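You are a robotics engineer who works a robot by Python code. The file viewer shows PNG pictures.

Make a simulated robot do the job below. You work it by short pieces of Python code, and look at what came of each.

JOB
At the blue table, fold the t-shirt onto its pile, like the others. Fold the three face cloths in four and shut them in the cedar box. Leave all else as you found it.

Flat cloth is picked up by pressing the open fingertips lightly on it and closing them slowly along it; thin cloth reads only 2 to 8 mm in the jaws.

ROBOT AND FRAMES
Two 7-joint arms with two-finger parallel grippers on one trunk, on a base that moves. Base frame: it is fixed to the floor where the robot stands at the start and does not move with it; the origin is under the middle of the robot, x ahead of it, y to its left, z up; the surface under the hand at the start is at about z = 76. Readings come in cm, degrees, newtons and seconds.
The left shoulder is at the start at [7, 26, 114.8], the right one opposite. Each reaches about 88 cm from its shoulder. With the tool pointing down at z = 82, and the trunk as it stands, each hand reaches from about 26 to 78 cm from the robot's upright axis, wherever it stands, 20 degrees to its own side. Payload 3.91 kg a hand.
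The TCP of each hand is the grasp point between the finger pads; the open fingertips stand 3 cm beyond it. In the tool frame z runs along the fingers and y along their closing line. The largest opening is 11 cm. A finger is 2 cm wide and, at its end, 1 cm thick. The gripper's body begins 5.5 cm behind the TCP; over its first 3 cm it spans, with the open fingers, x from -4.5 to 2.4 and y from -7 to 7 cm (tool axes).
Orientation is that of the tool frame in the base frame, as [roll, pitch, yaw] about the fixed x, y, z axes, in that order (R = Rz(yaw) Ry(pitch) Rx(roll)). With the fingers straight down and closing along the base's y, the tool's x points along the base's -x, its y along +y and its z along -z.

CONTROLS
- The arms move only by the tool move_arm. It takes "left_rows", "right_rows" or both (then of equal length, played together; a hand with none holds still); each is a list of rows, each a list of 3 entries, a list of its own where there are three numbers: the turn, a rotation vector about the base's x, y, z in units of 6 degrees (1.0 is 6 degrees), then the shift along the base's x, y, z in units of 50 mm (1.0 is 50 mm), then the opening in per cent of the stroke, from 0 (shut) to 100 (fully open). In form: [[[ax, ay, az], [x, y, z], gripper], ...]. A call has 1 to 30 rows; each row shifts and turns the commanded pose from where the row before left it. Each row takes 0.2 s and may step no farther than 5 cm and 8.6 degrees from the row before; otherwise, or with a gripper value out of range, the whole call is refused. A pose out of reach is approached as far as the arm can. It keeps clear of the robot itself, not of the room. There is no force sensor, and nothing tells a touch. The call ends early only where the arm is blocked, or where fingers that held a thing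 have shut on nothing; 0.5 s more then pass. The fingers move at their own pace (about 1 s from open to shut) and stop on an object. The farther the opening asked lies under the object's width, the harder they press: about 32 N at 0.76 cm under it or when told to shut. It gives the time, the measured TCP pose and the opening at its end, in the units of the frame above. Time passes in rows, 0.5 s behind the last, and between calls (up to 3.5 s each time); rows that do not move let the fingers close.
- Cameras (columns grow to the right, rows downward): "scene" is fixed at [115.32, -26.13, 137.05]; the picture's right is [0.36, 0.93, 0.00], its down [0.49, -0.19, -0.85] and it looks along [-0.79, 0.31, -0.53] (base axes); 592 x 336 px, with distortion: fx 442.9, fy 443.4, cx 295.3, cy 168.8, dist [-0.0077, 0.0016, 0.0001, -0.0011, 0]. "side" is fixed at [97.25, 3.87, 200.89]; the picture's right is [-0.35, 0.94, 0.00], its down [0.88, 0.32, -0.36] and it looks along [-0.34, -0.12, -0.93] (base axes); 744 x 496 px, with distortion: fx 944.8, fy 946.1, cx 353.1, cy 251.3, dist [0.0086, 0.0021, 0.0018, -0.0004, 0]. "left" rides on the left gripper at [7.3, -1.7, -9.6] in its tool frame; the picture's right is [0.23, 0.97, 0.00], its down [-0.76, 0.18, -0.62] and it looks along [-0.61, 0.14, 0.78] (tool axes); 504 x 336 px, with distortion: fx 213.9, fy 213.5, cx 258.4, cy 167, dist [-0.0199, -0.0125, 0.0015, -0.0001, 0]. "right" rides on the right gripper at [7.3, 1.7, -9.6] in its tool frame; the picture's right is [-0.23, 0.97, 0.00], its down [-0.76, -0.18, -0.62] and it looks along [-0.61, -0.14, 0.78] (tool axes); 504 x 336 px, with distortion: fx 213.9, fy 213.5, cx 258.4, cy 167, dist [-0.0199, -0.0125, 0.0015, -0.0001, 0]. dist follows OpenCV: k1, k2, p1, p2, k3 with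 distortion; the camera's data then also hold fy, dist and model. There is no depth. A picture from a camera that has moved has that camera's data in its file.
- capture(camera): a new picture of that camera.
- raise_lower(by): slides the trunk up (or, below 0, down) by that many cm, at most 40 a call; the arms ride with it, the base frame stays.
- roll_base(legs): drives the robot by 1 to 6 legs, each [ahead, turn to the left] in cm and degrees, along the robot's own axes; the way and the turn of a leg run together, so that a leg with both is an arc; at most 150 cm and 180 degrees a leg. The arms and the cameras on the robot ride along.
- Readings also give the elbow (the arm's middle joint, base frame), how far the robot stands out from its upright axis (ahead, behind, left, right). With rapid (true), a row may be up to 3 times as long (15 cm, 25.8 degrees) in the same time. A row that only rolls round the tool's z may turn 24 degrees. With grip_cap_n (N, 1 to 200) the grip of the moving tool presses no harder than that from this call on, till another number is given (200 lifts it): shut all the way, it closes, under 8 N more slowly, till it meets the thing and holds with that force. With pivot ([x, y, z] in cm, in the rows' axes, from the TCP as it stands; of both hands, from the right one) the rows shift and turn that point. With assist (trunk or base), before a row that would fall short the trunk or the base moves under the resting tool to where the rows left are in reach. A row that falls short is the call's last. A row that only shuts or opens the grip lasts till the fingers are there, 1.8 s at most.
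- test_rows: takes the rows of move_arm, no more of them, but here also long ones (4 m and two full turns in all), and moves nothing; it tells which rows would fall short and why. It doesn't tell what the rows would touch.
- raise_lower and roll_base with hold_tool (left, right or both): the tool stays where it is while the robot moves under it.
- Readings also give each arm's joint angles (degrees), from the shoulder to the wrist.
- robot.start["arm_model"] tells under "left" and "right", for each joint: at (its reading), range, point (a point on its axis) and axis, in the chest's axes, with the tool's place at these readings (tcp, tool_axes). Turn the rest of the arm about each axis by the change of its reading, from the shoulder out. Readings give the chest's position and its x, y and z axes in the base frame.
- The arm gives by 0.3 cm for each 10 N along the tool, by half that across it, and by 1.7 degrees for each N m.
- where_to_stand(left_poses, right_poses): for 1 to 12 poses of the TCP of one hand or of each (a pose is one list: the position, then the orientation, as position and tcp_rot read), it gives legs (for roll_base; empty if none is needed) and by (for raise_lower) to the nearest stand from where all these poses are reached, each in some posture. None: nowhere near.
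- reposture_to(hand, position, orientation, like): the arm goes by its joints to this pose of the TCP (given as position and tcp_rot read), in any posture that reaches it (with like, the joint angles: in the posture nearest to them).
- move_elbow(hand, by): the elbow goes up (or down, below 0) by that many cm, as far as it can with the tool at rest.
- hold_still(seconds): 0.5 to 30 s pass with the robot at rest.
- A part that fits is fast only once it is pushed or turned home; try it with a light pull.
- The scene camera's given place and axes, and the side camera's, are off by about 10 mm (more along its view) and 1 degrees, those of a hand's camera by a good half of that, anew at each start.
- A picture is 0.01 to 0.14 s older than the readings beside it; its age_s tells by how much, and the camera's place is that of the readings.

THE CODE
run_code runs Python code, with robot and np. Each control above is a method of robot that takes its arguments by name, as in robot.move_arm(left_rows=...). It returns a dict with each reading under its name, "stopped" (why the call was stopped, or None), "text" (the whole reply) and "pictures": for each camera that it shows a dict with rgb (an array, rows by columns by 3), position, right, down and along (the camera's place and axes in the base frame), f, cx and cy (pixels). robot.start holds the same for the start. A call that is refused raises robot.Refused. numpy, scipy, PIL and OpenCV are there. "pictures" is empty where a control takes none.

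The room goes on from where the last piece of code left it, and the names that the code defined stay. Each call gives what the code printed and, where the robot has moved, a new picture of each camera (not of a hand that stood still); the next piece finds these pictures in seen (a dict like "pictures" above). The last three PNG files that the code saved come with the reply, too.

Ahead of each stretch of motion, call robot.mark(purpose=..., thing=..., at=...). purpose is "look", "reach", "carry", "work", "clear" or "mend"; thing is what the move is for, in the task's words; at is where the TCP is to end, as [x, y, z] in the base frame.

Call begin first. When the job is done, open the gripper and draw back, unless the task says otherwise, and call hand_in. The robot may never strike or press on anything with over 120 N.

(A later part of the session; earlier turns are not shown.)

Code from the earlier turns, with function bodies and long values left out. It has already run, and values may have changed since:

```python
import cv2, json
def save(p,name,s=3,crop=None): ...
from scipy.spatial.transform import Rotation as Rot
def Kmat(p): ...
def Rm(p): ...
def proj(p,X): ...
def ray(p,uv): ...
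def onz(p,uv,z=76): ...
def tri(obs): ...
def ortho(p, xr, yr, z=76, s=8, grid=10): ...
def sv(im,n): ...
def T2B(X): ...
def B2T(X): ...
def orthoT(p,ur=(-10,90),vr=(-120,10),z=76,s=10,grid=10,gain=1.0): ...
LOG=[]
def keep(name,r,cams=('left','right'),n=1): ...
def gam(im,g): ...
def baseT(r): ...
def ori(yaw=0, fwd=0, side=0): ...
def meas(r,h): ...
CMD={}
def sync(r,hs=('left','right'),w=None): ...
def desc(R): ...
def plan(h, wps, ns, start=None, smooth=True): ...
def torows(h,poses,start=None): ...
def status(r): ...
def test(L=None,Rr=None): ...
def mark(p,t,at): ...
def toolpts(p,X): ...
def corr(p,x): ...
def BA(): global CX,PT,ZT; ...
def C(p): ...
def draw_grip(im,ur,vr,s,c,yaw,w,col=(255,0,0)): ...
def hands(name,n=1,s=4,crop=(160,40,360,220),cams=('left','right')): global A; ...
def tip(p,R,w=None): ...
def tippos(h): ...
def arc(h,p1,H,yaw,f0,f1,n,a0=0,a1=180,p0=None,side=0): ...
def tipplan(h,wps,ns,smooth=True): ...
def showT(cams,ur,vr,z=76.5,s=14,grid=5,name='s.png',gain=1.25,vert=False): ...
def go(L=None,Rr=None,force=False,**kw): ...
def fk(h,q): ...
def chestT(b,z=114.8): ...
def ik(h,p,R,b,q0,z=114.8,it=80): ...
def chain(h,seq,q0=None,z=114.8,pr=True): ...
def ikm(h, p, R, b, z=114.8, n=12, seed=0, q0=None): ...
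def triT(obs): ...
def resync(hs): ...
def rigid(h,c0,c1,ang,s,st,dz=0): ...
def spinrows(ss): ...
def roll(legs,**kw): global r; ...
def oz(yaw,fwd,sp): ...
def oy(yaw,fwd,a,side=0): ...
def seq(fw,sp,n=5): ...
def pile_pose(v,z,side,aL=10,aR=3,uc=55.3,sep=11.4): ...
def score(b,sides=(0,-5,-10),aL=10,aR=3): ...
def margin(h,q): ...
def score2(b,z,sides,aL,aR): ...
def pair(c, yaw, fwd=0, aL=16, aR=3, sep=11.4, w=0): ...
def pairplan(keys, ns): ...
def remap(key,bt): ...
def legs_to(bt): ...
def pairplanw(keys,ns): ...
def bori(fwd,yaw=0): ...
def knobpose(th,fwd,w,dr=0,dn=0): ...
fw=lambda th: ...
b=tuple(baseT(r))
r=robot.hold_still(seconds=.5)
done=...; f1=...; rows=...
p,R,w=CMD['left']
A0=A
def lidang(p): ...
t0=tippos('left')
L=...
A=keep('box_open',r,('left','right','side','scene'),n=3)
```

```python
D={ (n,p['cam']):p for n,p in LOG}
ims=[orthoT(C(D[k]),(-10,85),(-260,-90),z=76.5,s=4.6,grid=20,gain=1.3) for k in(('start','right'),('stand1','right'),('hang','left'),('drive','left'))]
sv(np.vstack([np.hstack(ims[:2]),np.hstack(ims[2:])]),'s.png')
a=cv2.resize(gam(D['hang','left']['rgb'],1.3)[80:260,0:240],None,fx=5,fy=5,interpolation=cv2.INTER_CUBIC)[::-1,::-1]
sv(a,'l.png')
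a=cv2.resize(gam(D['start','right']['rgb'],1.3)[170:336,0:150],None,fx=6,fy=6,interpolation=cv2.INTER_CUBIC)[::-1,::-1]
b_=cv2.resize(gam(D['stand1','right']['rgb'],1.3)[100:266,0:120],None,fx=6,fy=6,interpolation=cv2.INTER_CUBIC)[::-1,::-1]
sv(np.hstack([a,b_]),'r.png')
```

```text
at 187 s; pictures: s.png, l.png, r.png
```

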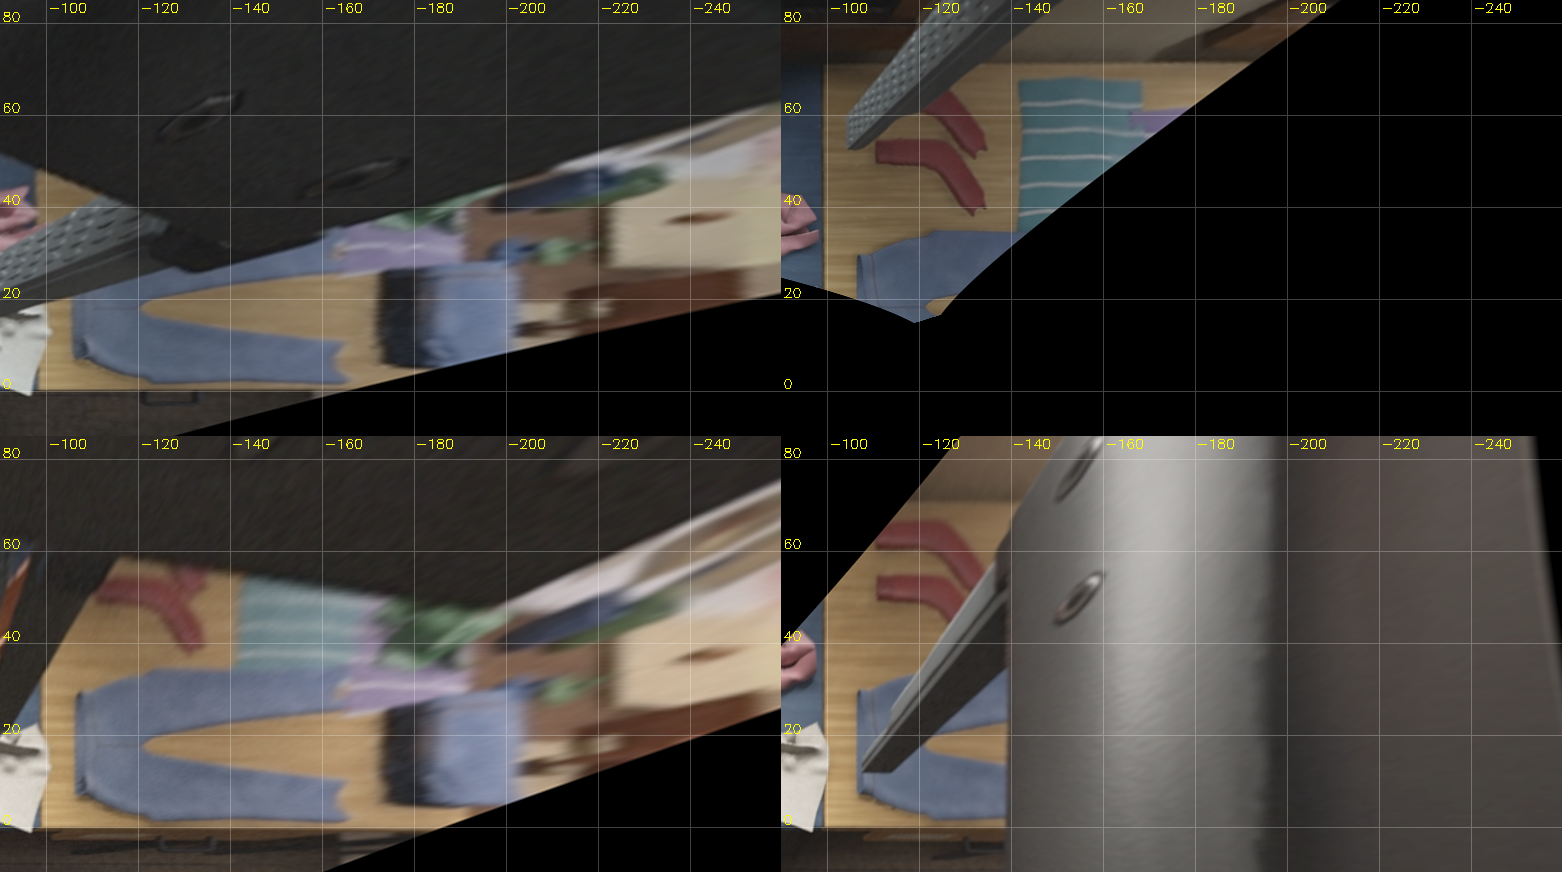

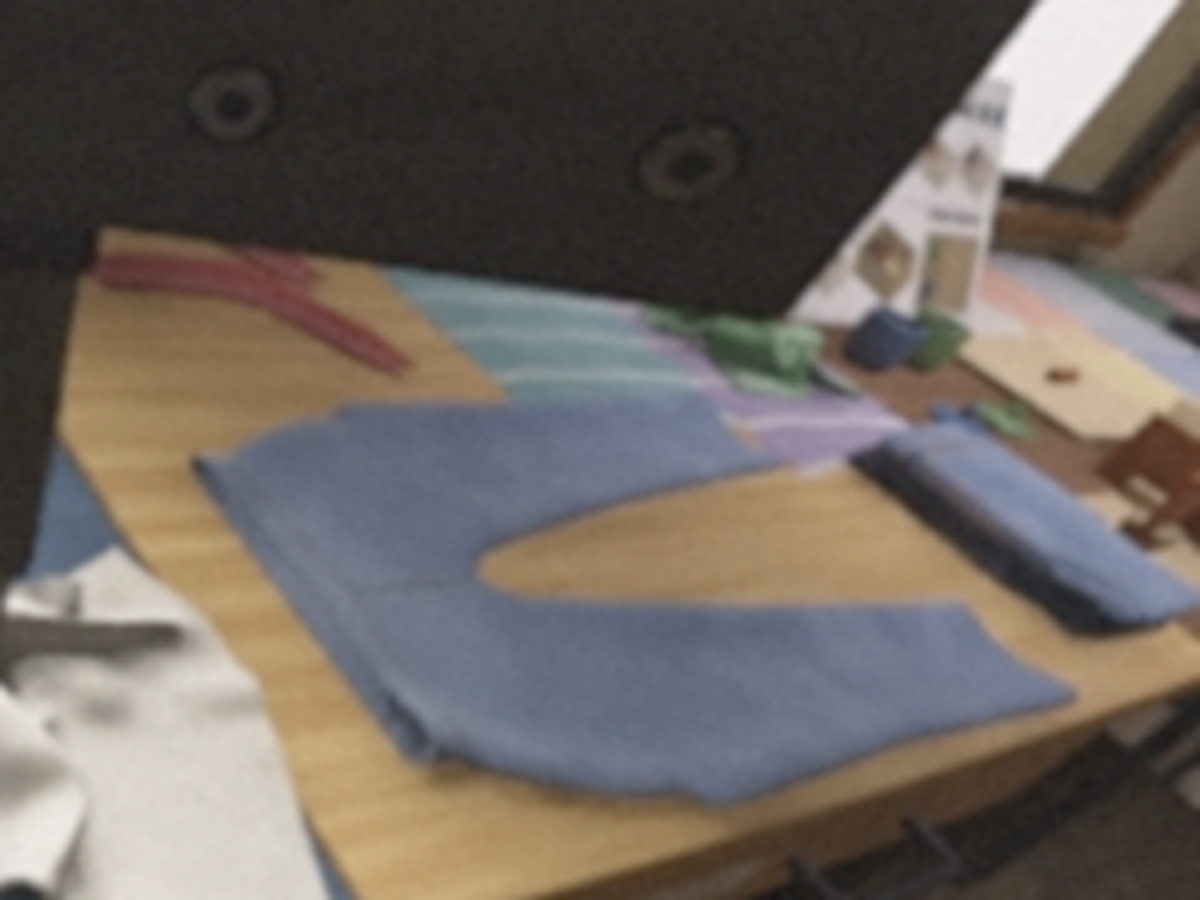

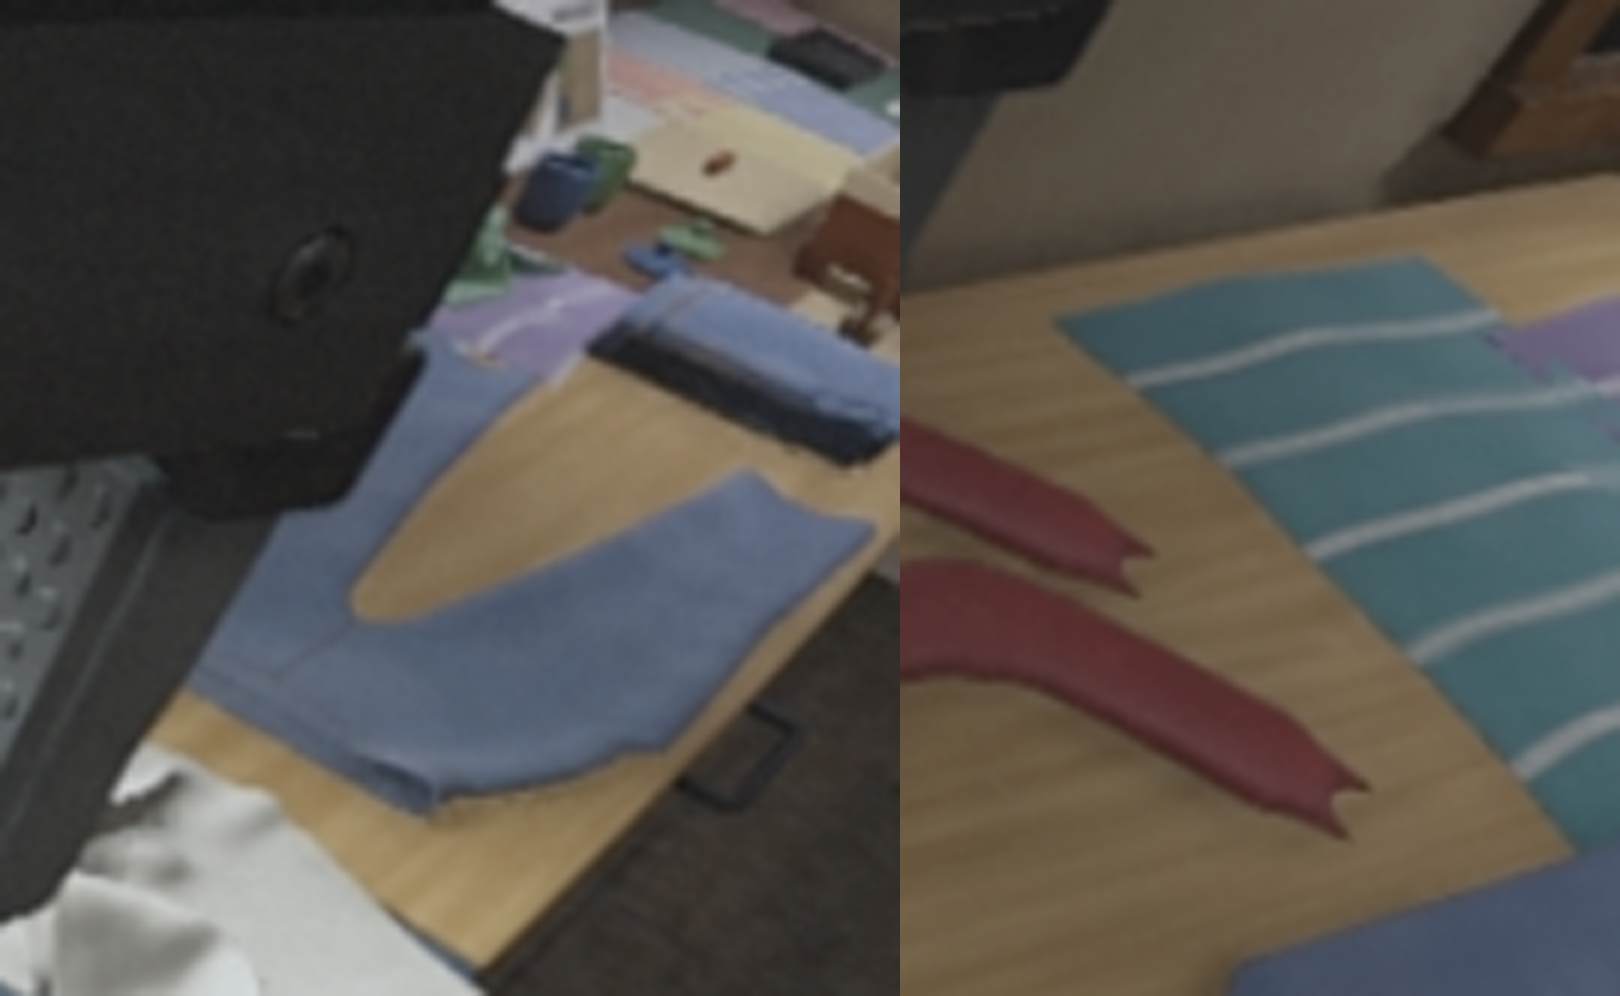

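```python
mark('reach','white face cloth',[19,-80,84])
r=robot.raise_lower(by=-10)
roll([[0,-27]])
A=keep('white0',r,('left','right'),n=2)
k1=D['knob_hover','right'];k2=D['box_open','right'];k3=D['drive','left']
def pxT(p,uv,z): return proj(C(p),T2B([uv[0],uv[1],z]))[0]
print('white L',triT([(k1,pxT(k1,(19.25,-78.7),77)),(k2,(291,105.5)),(D['stand2','right'],(453.5,158))]))
print('white R',triT([(k1,pxT(k1,(22.9,-98),77)),(k2,(257,19.3)),(k3,(417,112.5))]))
print('pink L',triT([(k1,pxT(k1,(35.1,-74.9),77)),(k2,(232.7,132.5)),(D['stand1','right'],(281.3,41.5))]))
print('pink R',triT([(k1,pxT(k1,(35.7,-96.4),77)),(k2,(199.3,43.5)),(D['stand1','right'],(166.2,74.5))]))
```

```text
t=191.0 stopped=None base=[-20.  -56.4 -20.3] chestz=119.0
 left [ 37.62 -43.24 103.01] ori [-27.1  -2.9   1.7] w=10.96  err [0. 0. 0.] 0.0deg  J=[124.7, 40.3, -124.1, 109.9, -73.8, 23.6, 147.9] elbow [ 29. -23. 135.]
 right [   2.8  -108.53  108.11] ori [63.  -0.1 -0. ] w=10.98  err [0. 0. 0.] 0.0deg  J=[145.9, 58.4, -131.6, 127.2, -81.3, 26.1, 66.9] elbow [ -20. -117.  136.] 
white L (array([ 19.1, -78.5,  76.4]), [array([ 0.2, -0.7]), array([-0.6,  0.2]), array([-0.2,  0.8])])
white R (array([ 22.9, -97.8,  76.8]), [array([0.2, 1.2]), array([-0.2,  0.2]), array([-0.8,  0.6])])
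pink L (array([ 35.1, -74.9,  76.9]), [array([ 0.2, -0.3]), array([0.4, 0.2]), array([-0.2,  0.9])])
pink R (array([ 34.8, -96.7,  79.4]), [array([ 0.1, -0.5]), array([0.3, 0.4]), array([0. , 0.4])])
at 191 s; pictures: scene, right, left, side
```

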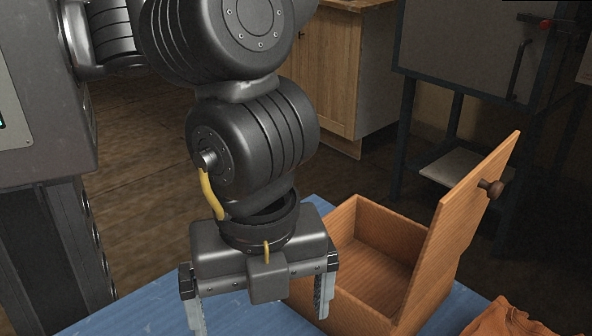

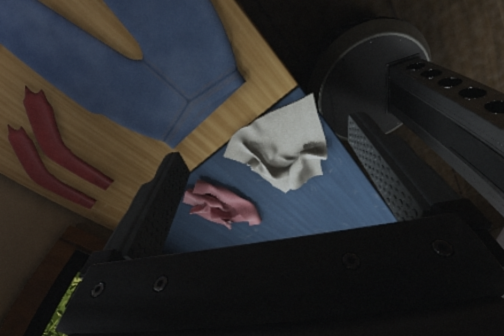

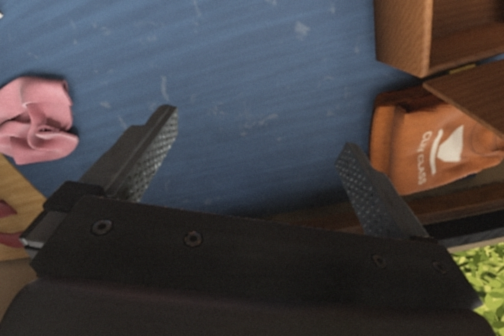

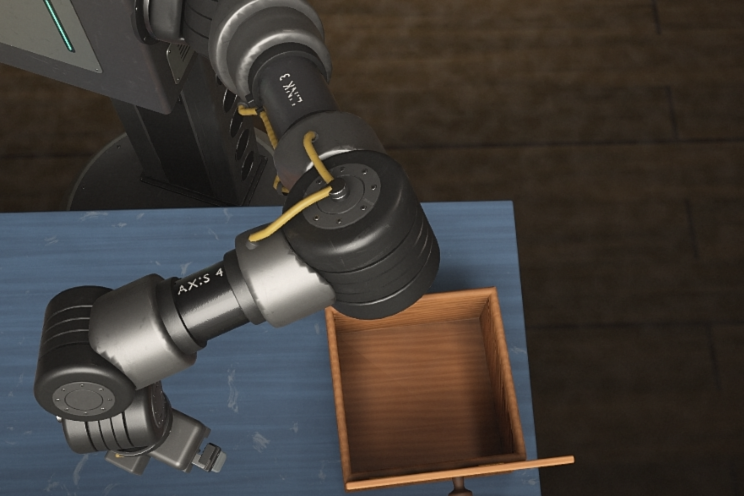

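```python
def dirv(a): return np.array([np.cos(np.radians(a)),np.sin(np.radians(a)),0])
def corner_grip(h,corner,nh,w=3.3,gap=.45,inset=1.6):
    # nh: heading of the edge's outward normal (pointing away from the robot); returns tip centre
    sg=-1 if h=='left' else 1
    return np.array([corner[0],corner[1],0])+dirv(nh+90*sg)*inset+dirv(nh)*(gap-w/2-.1)
def gori(h,nh,fwd=0,a=0): return Rot.from_euler('z',nh,degrees=True)*oy(-90 if h=='left' else 90,fwd,a)
gl=corner_grip('left',(19.1,-78.5),13); gr=corner_grip('right',(22.9,-97.8),27); print(gl,gr)
L=tipplan('left',[([27,-62,94],ori(-52,0),7),(gl+[0,0,82],gori('left',13,-3,3),3.3)],[6,7])
Rr=tipplan('right',[([13,-102,94],ori(90,0),7),(gr+[0,0,82],gori('right',27,-3,3),3.3)],[6,7])
go(L,Rr)
A=keep('white_hover',r,('left','right'),n=3)
def showgrip(ur,vr,gs,z=76.3,s=28,gain=1.0):
    ims=[]
    for c in('left','right'):
        im=orthoT(C(A[c]),ur,vr,z=z,s=s,grid=2,gain=gain)
        for g,yaw,w in gs: draw_grip(im,ur,vr,s,g,yaw,w)
        ims.append(im)
    sv(np.hstack(ims),'s.png')
showgrip((10,28),(-102,-74),[(gl,13-90,3.3),(gr,27+90,3.3)],s=27)
```

```text
[ 18.1932406  -80.35142847   0.        ] [ 21.01530672 -96.96457721   0.        ]
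t=194.1 stopped=None base=[-20.  -56.4 -20.3] chestz=119.0
 left [ 18.35 -80.22  84.94] ori [-77.   -2.1  -3.4] w=3.35  err [ 0.04 -0.06 -0.05] 0.3deg  J=[98.2, -14.6, -118.3, 88.6, -55.9, 8.4, 137.7] elbow [ 26. -59. 123.]
 right [ 21.19 -97.05  84.91] ori [116.9  -4.1   1.3] w=3.35  err [-0.03 -0.02 -0.08] 0.1deg  J=[101.3, 24.9, -127.8, 96.9, -57.8, 10.4, 22.8] elbow [   6. -109.  124.] {"left joints allow a turn about the tool's z of": [120.0, -40.0], "right joints allow a turn about the tool's z of": [150.0, -200.0]}
at 194 s; pictures: scene, right, left, side, s.png
```

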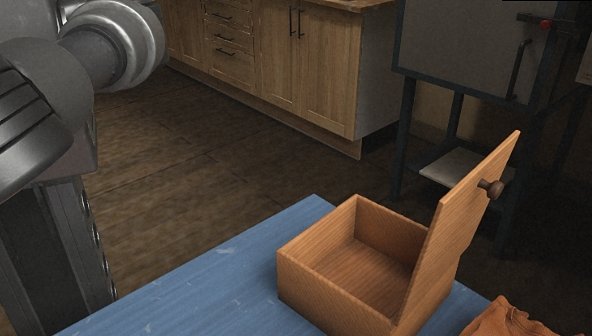

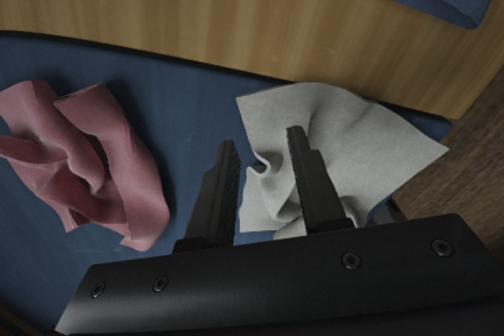

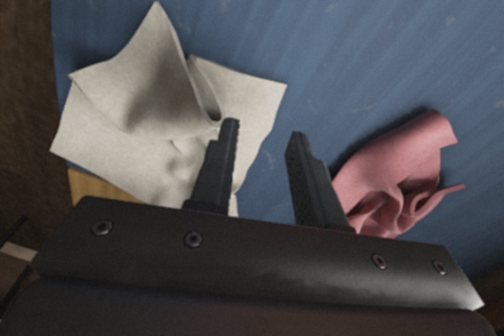

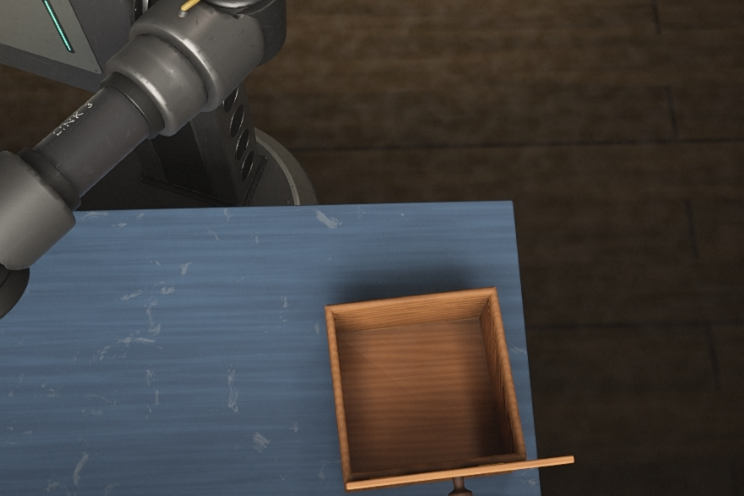

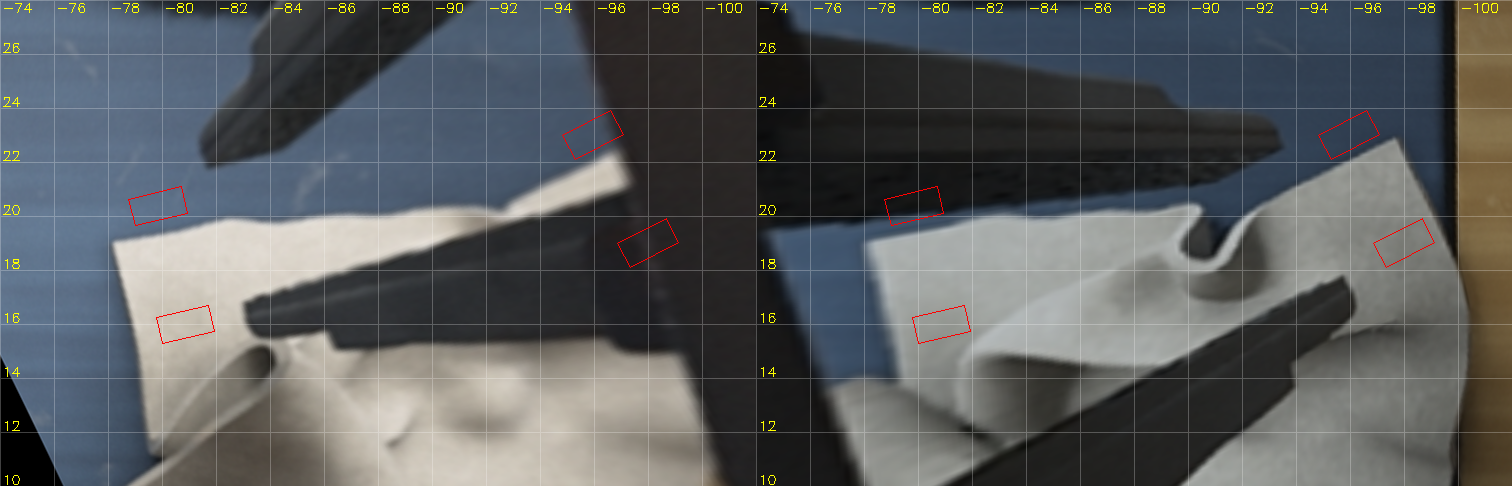

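```python
def closerows(h,nh,w0,z1,n=7,frac=.45):
    t=tippos(h); e=t-dirv(nh)*w0*frac; e[2]=z1
    a=t+(e-t)*0.04
    return tipplan(h,[(a,None,w0-.45),(t+(e-t)*.88,None,0),(e,None,0)],[1,n-1,1],smooth=False)
gl=gl+[0,.15,0]
mark('reach','white face cloth',gl+[0,0,79])
L=tipplan('left',[(gl+[0,0,77.8],None,None),(gl+[0,0,76.0],None,None)],[3,3])
Rr=tipplan('right',[(gr+[0,0,77.8],None,None),(gr+[0,0,76.0],None,None)],[3,3])
go(L,Rr)
mark('work','white face cloth',gl+[0,0,79])
go(closerows('left',13,3.3,76.05),closerows('right',27,3.3,76.05))
hands('white_pinch')
```

```text
t=195.9 stopped=None base=[-20.  -56.4 -20.3] chestz=119.1
 left [ 18.31 -80.08  79.19] ori [-77.   -2.   -3.7] w=3.33  err [ 0.   -0.06  0.2 ] 0.2deg  J=[89.9, -15.2, -120.8, 83.1, -55.2, 3.5, 133.2] elbow [ 26. -59. 117.]
 right [ 21.2  -97.06  79.22] ori [116.8  -4.2   1. ] w=3.29  err [-0.02 -0.02  0.23] 0.4deg  J=[92.5, 24.3, -125.3, 90.8, -57.9, 5.6, 18.8] elbow [   7. -108.  119.] {"left joints allow a turn about the tool's z of": [310.0, -50.0], "right joints allow a turn about the tool's z of": [160.0, -200.0]}
t=198.1 stopped=None base=[-20.  -56.4 -20.3] chestz=119.1
 left [ 16.97 -80.35  79.24] ori [-76.8  -2.1  -3.7] w=0.38  err [ 0.1 -0.   0.2] 0.2deg  J=[89.6, -16.2, -120.0, 83.9, -56.0, 2.6, 134.8] elbow [ 25. -59. 117.]
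 right [ 19.91 -97.66  79.31] ori [116.9  -3.9   1.4] w=0.41  err [0.   0.05 0.27] 0.1deg  J=[92.7, 26.8, -125.3, 93.7, -57.6, 4.2, 18.8] elbow [   6. -110.  119.] {"left joints allow a turn about the tool's z of": [310.0, -50.0], "right joints allow a turn about the tool's z of": [160.0, -200.0]}
at 198 s; pictures: scene, right, left, side, h.png
```

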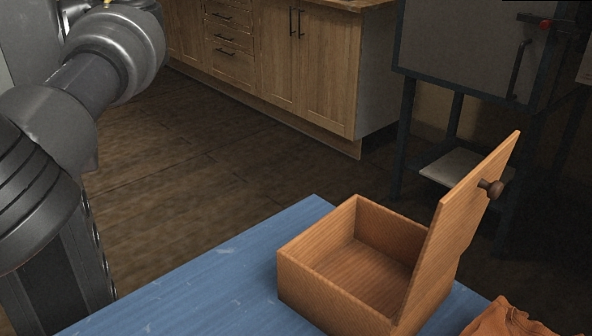

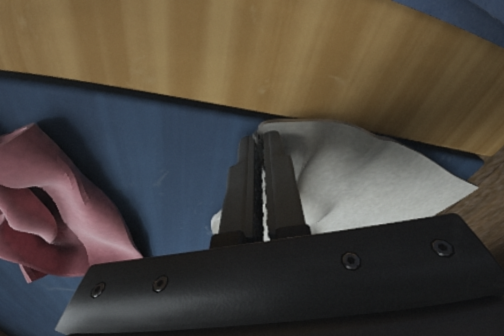

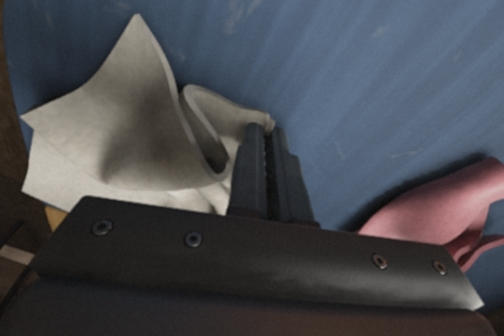

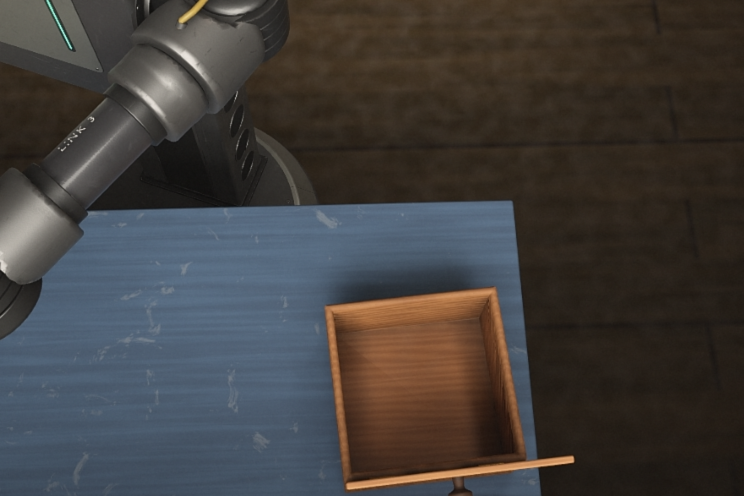

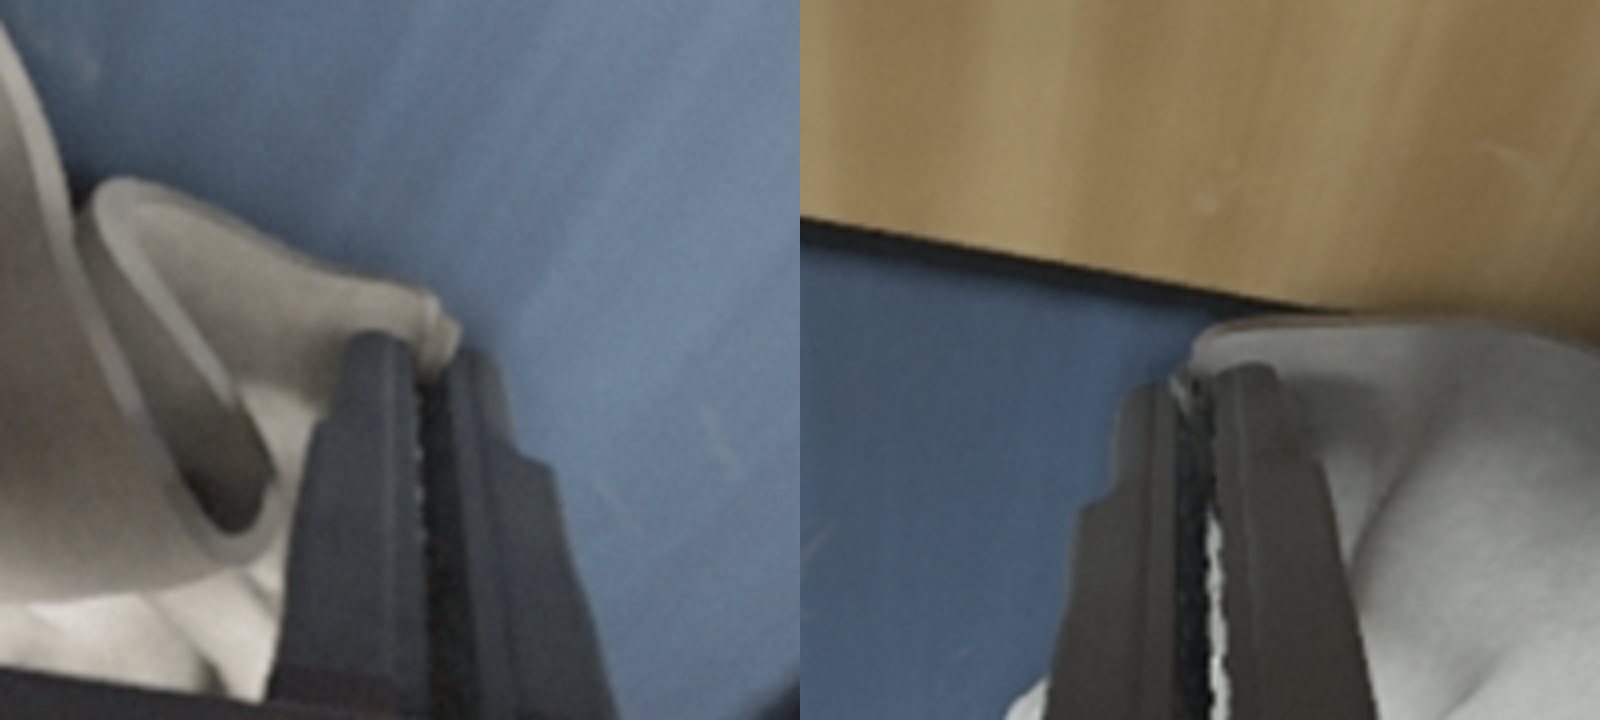

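```python
def pairp(c,yaw,fwd,sep,a=3,w=0):
    return pair(c,yaw,fwd,a,a,sep,w)
mark('carry','white face cloth',[35,-43,108])
tl,tr=tippos('left'),tippos('right')
p1=pairp([18,-87.5,88],5,0,19.0); p2=pairp([22,-83,99],-8,0,20.0); p3=pairp([32.6,-72.7,105],-20.3,0,20.3)
L=tipplan('left',[(tl+[0,0,2.5],None,0),p1[0],p2[0],p3[0]],[2,4,5,5]);Rr=tipplan('right',[(tr+[0,0,2.5],None,0),p1[1],p2[1],p3[1]],[2,4,5,5])
go(L,Rr)
A=keep('white_hang',r,('left','right','side','scene'))
```

```text
t=202.7 stopped=None base=[-20.  -56.4 -20.3] chestz=118.9
 left [ 36.16 -63.22 108.02] ori [-110.4   -1.    -2.7] w=0.38  err [-0.02 -0.18  0.02] 0.1deg  J=[124.6, 15.2, -118.0, 94.6, -66.2, 32.2, 78.9] elbow [ 28. -39. 139.]
 right [ 28.94 -82.54 107.95] ori [69.7  0.8  2.9] w=0.41  err [-0.09 -0.17 -0.05] 0.3deg  J=[121.6, 8.2, -112.9, 88.7, -69.5, 32.4, 80.4] elbow [  8. -97. 138.] {"left joints allow a turn about the tool's z of": [260.0, -90.0], "right joints allow a turn about the tool's z of": [90.0, -270.0]}
at 203 s; pictures: scene, right, left, side
```

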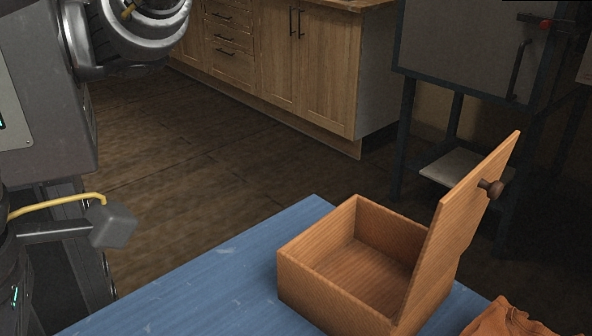

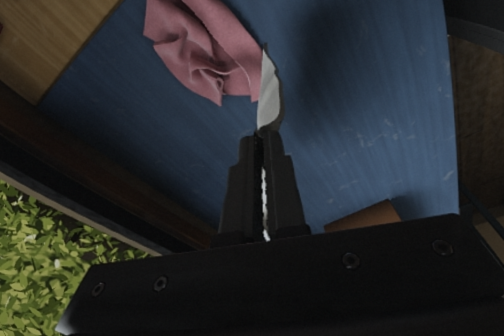

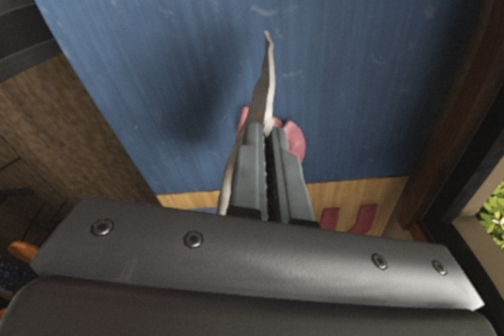

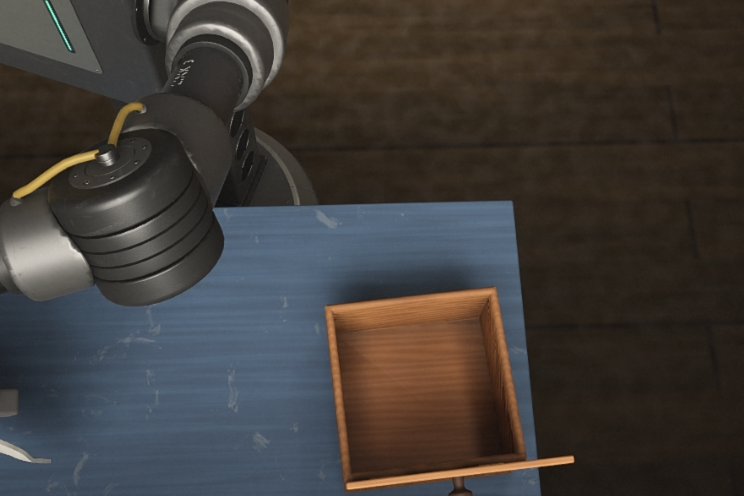

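```python
roll([[0,20.3]])
A=keep('white_hang2',r,('left','right','side','scene'),n=2)
save(A['scene'],'s.png',2.5)
```

```text
t=207.7 stopped=None base=[-19.  -56.3  -0.6] chestz=118.9
 left [ 35.1  -43.87 107.98] ori [-90.2  -0.   -2.9] w=0.38  err [0. 0. 0.] 0.0deg  J=[124.5, 15.2, -117.9, 94.5, -66.3, 32.2, 79.0] elbow [ 20. -24. 139.]
 right [ 34.91 -64.41 107.94] ori [89.4 -0.3  3. ] w=0.41  err [0. 0. 0.] 0.0deg  J=[121.5, 8.2, -112.8, 88.6, -69.5, 32.3, 80.7] elbow [ 20. -86. 138.]
at 208 s; pictures: scene, right, left, side, s.png
```

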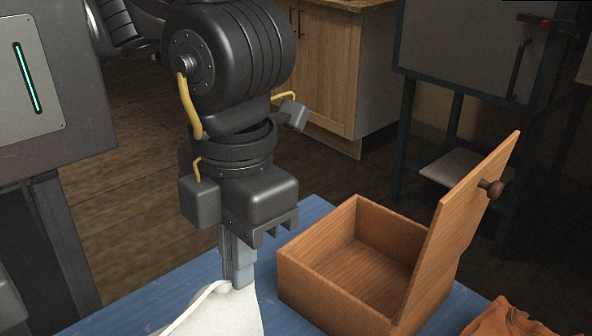

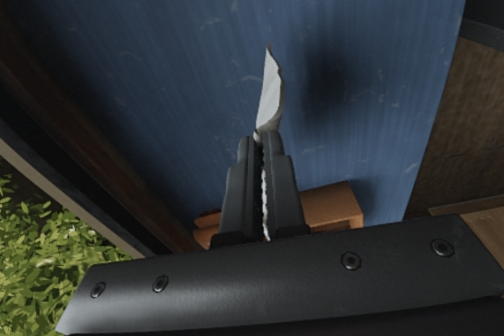

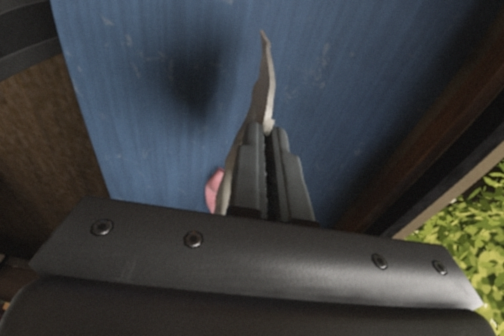

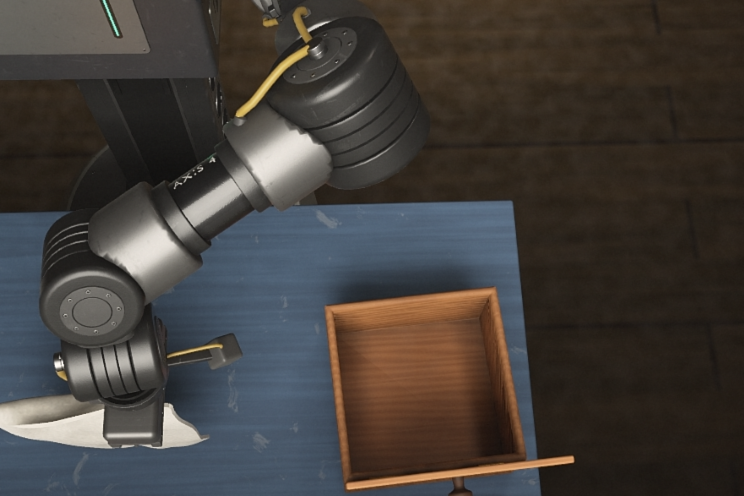

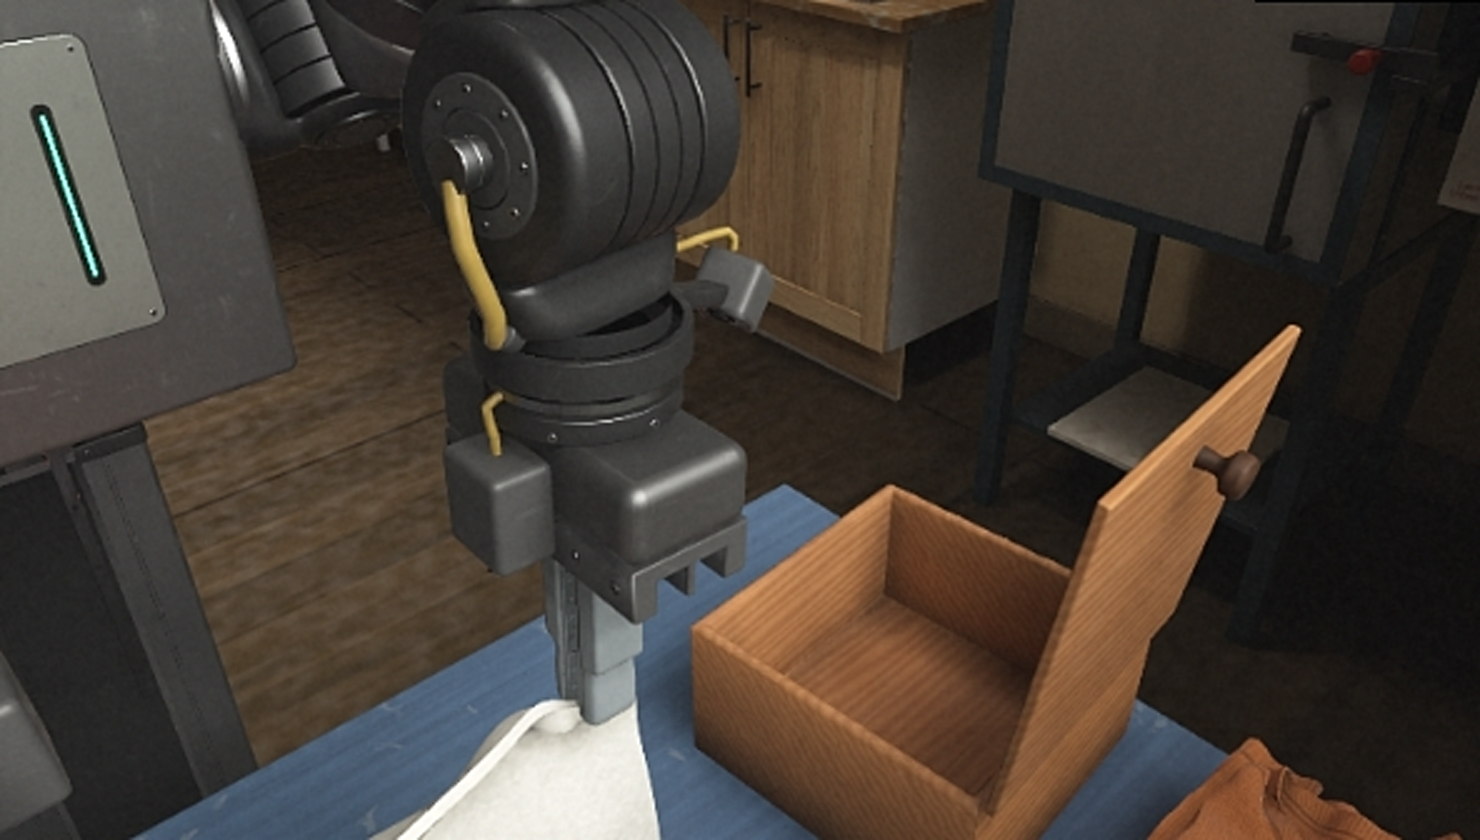

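```python
print(triT([(A['left'],(262,29.5)),(A['side'],(208.5,438))]))
for z in(81,82,83,84): print(z,B2T(onz(C(A['left']),[[262,29.5]],z)).round(1),B2T(onz(C(A['right']),[[268,44]],z)).round(1))
print(tippos('left'),tippos('right'))
save(A['side'],'s.png',5,(0,370,240,470))
```

```text
(array([ 34.4, -41.3,  82.1]), [array([-0.2,  1.2]), array([ 1.2, -0. ])])
81 [[ 34.4 -41.3  81. ]] [[ 32.8 -65.2  81. ]]
82 [[ 34.4 -41.2  82. ]] [[ 32.8 -65.4  82. ]]
83 [[ 34.4 -41.   83. ]] [[ 32.8 -65.6  83. ]]
84 [[ 34.3 -40.9  84. ]] [[ 32.8 -65.8  84. ]]
[ 35.10266256 -44.01887564 104.98384193] [ 34.89375799 -64.25198248 104.94415246]
at 208 s; pictures: s.png
```

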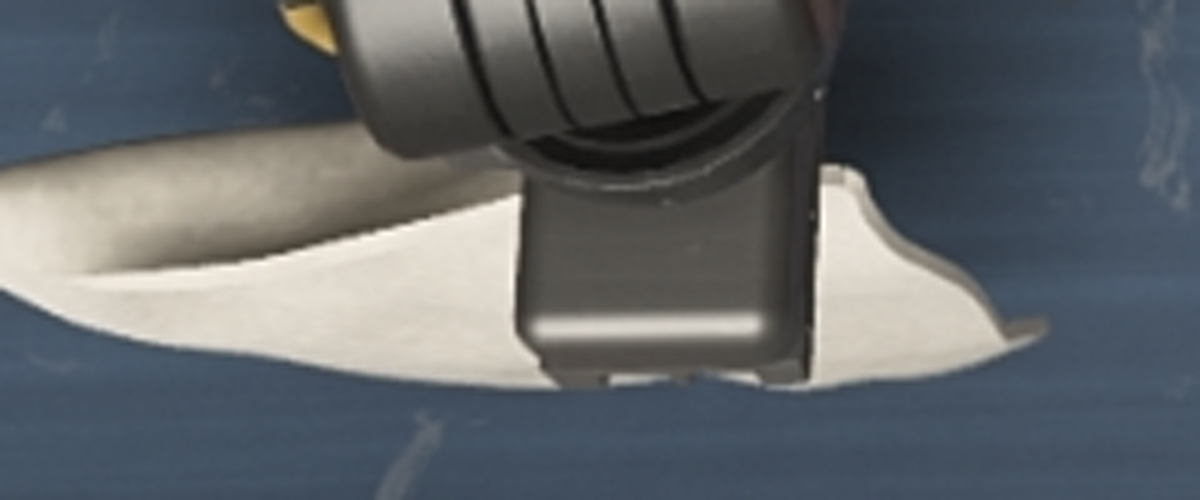

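```python
def pk(u,v,z,fwd,sep,yaw=0,a=3): return [u,v,z,yaw,fwd,a,a,sep]
def curkey(fwd=0,a=3):
    tl,tr=tippos('left'),tippos('right'); c=(tl+tr)/2; d=tl-tr
    return [c[0],c[1],c[2],np.degrees(np.arctan2(-d[0],d[1])),fwd,a,a,np.linalg.norm(d[:2])]
mark('work','white face cloth',[36,-42.3,80.5])
K=[curkey(),pk(40.5,-53,100.3,4,21.3),pk(38,-53,96.3,10,21.3),pk(32,-53,90.3,12,21.3),pk(27,-53,87,5,21.3)]
L,Rr=pairplan(K,[6,4,5,5])
go(L,Rr)
A=keep('white_half',r,('left','right','side'),n=2)
showT(['left','right','side'],(18,46),(-70,-36),z=76.25,s=15,grid=2,gain=1.0)
```

```text
t=213.0 stopped=None base=[-19.  -56.3  -0.6] chestz=118.9
 left [ 26.84 -42.07  90.01] ori [-90.1   5.3  -3.1] w=0.38  err [0.1  0.13 0.03] 0.3deg  J=[107.7, 20.0, -122.6, 119.5, -56.7, -3.4, 95.8] elbow [ 23. -21. 128.]
 right [ 26.81 -63.67  90.  ] ori [90.3  5.2  2.8] w=0.41  err [0.07 0.13 0.02] 0.3deg  J=[104.7, 8.5, -116.6, 112.0, -60.4, -1.0, 100.5] elbow [ 24. -86. 127.] {"left joints allow a turn about the tool's z of": [270.0, -80.0], "right joints allow a turn about the tool's z of": [70.0, -280.0]}
at 213 s; pictures: scene, right, left, side, s.png
```

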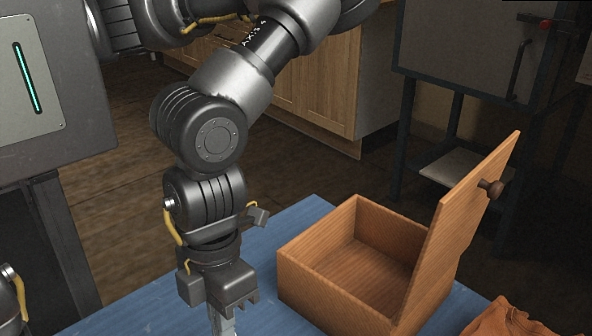

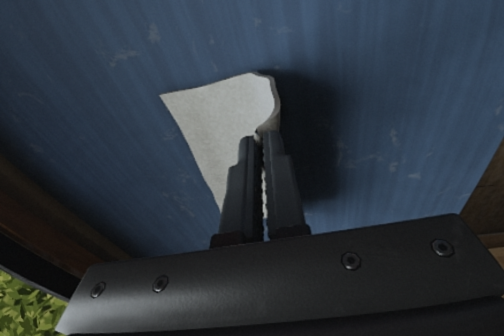

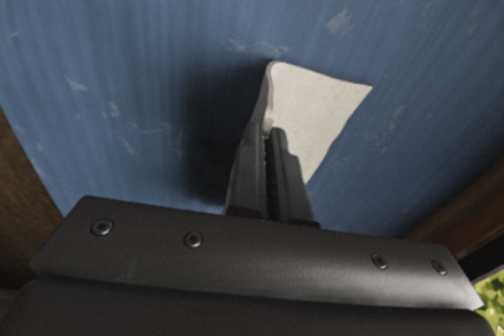

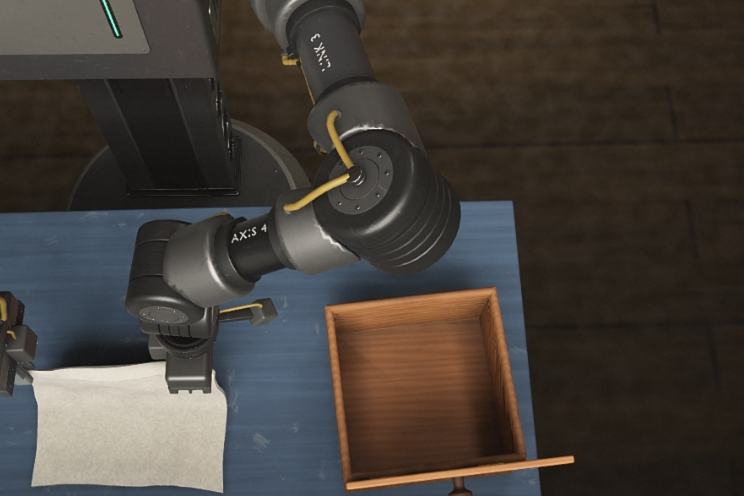

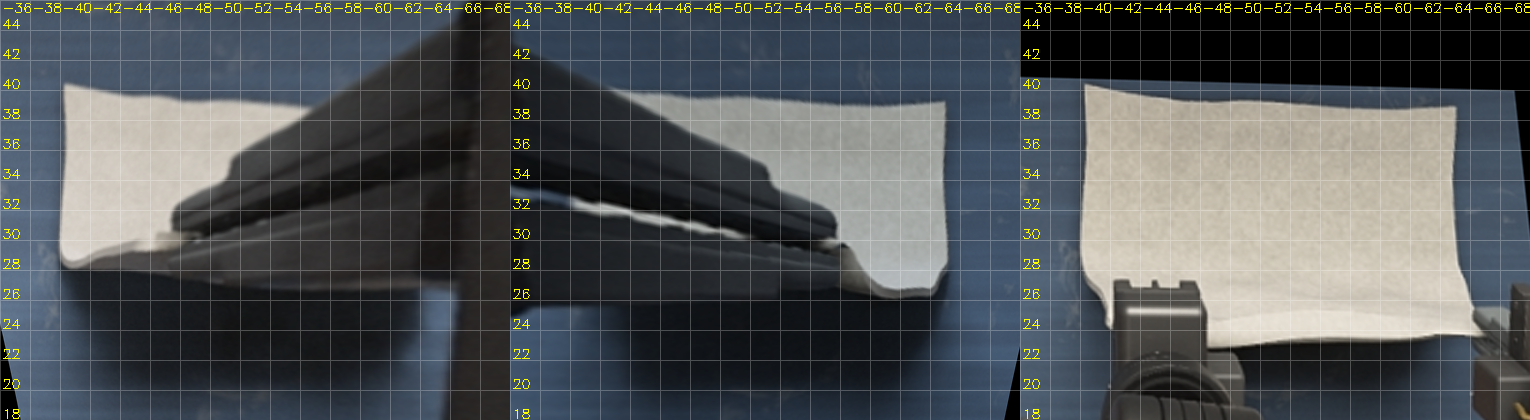

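```python
K=[curkey(5),pk(31.5,-52.9,85.3,-8,21.3,-1),pk(35.6,-52.8,81,-17,21.3,-2.3),pk(37.2,-52.8,77.6,-20,21.3,-2.7)]
L,Rr=pairplan(K,[4,4,4])
go(L,Rr)
A=keep('white_fold1',r,('left','right','side'),n=2)
showT(['left','right','side'],(18,46),(-70,-36),z=76.5,s=15,grid=2,gain=1.0)
hands('white_fold1',crop=(120,20,400,230),s=2.8)
```

```text
t=216.0 stopped=None base=[-19.  -56.3  -0.6] chestz=119.0
 left [ 38.92 -41.96  80.45] ori [-92.2 -19.9  -2.1] w=0.38  err [0.18 0.09 0.03] 0.2deg  J=[87.8, -0.6, -132.4, 45.5, -68.3, 43.5, 46.2] elbow [ 26. -34. 116.]
 right [ 37.83 -63.51  80.45] ori [ 86.9 -19.6   4.2] w=0.40  err [0.11 0.13 0.03] 0.4deg  J=[88.5, -9.2, -136.6, 45.0, -59.3, 48.9, 63.3] elbow [ 24. -75. 116.] {"left joints allow a turn about the tool's z of": [230.0, -140.0], "right joints allow a turn about the tool's z of": [130.0, -250.0]}
at 216 s; pictures: scene, right, left, side, s.png, h.png
```

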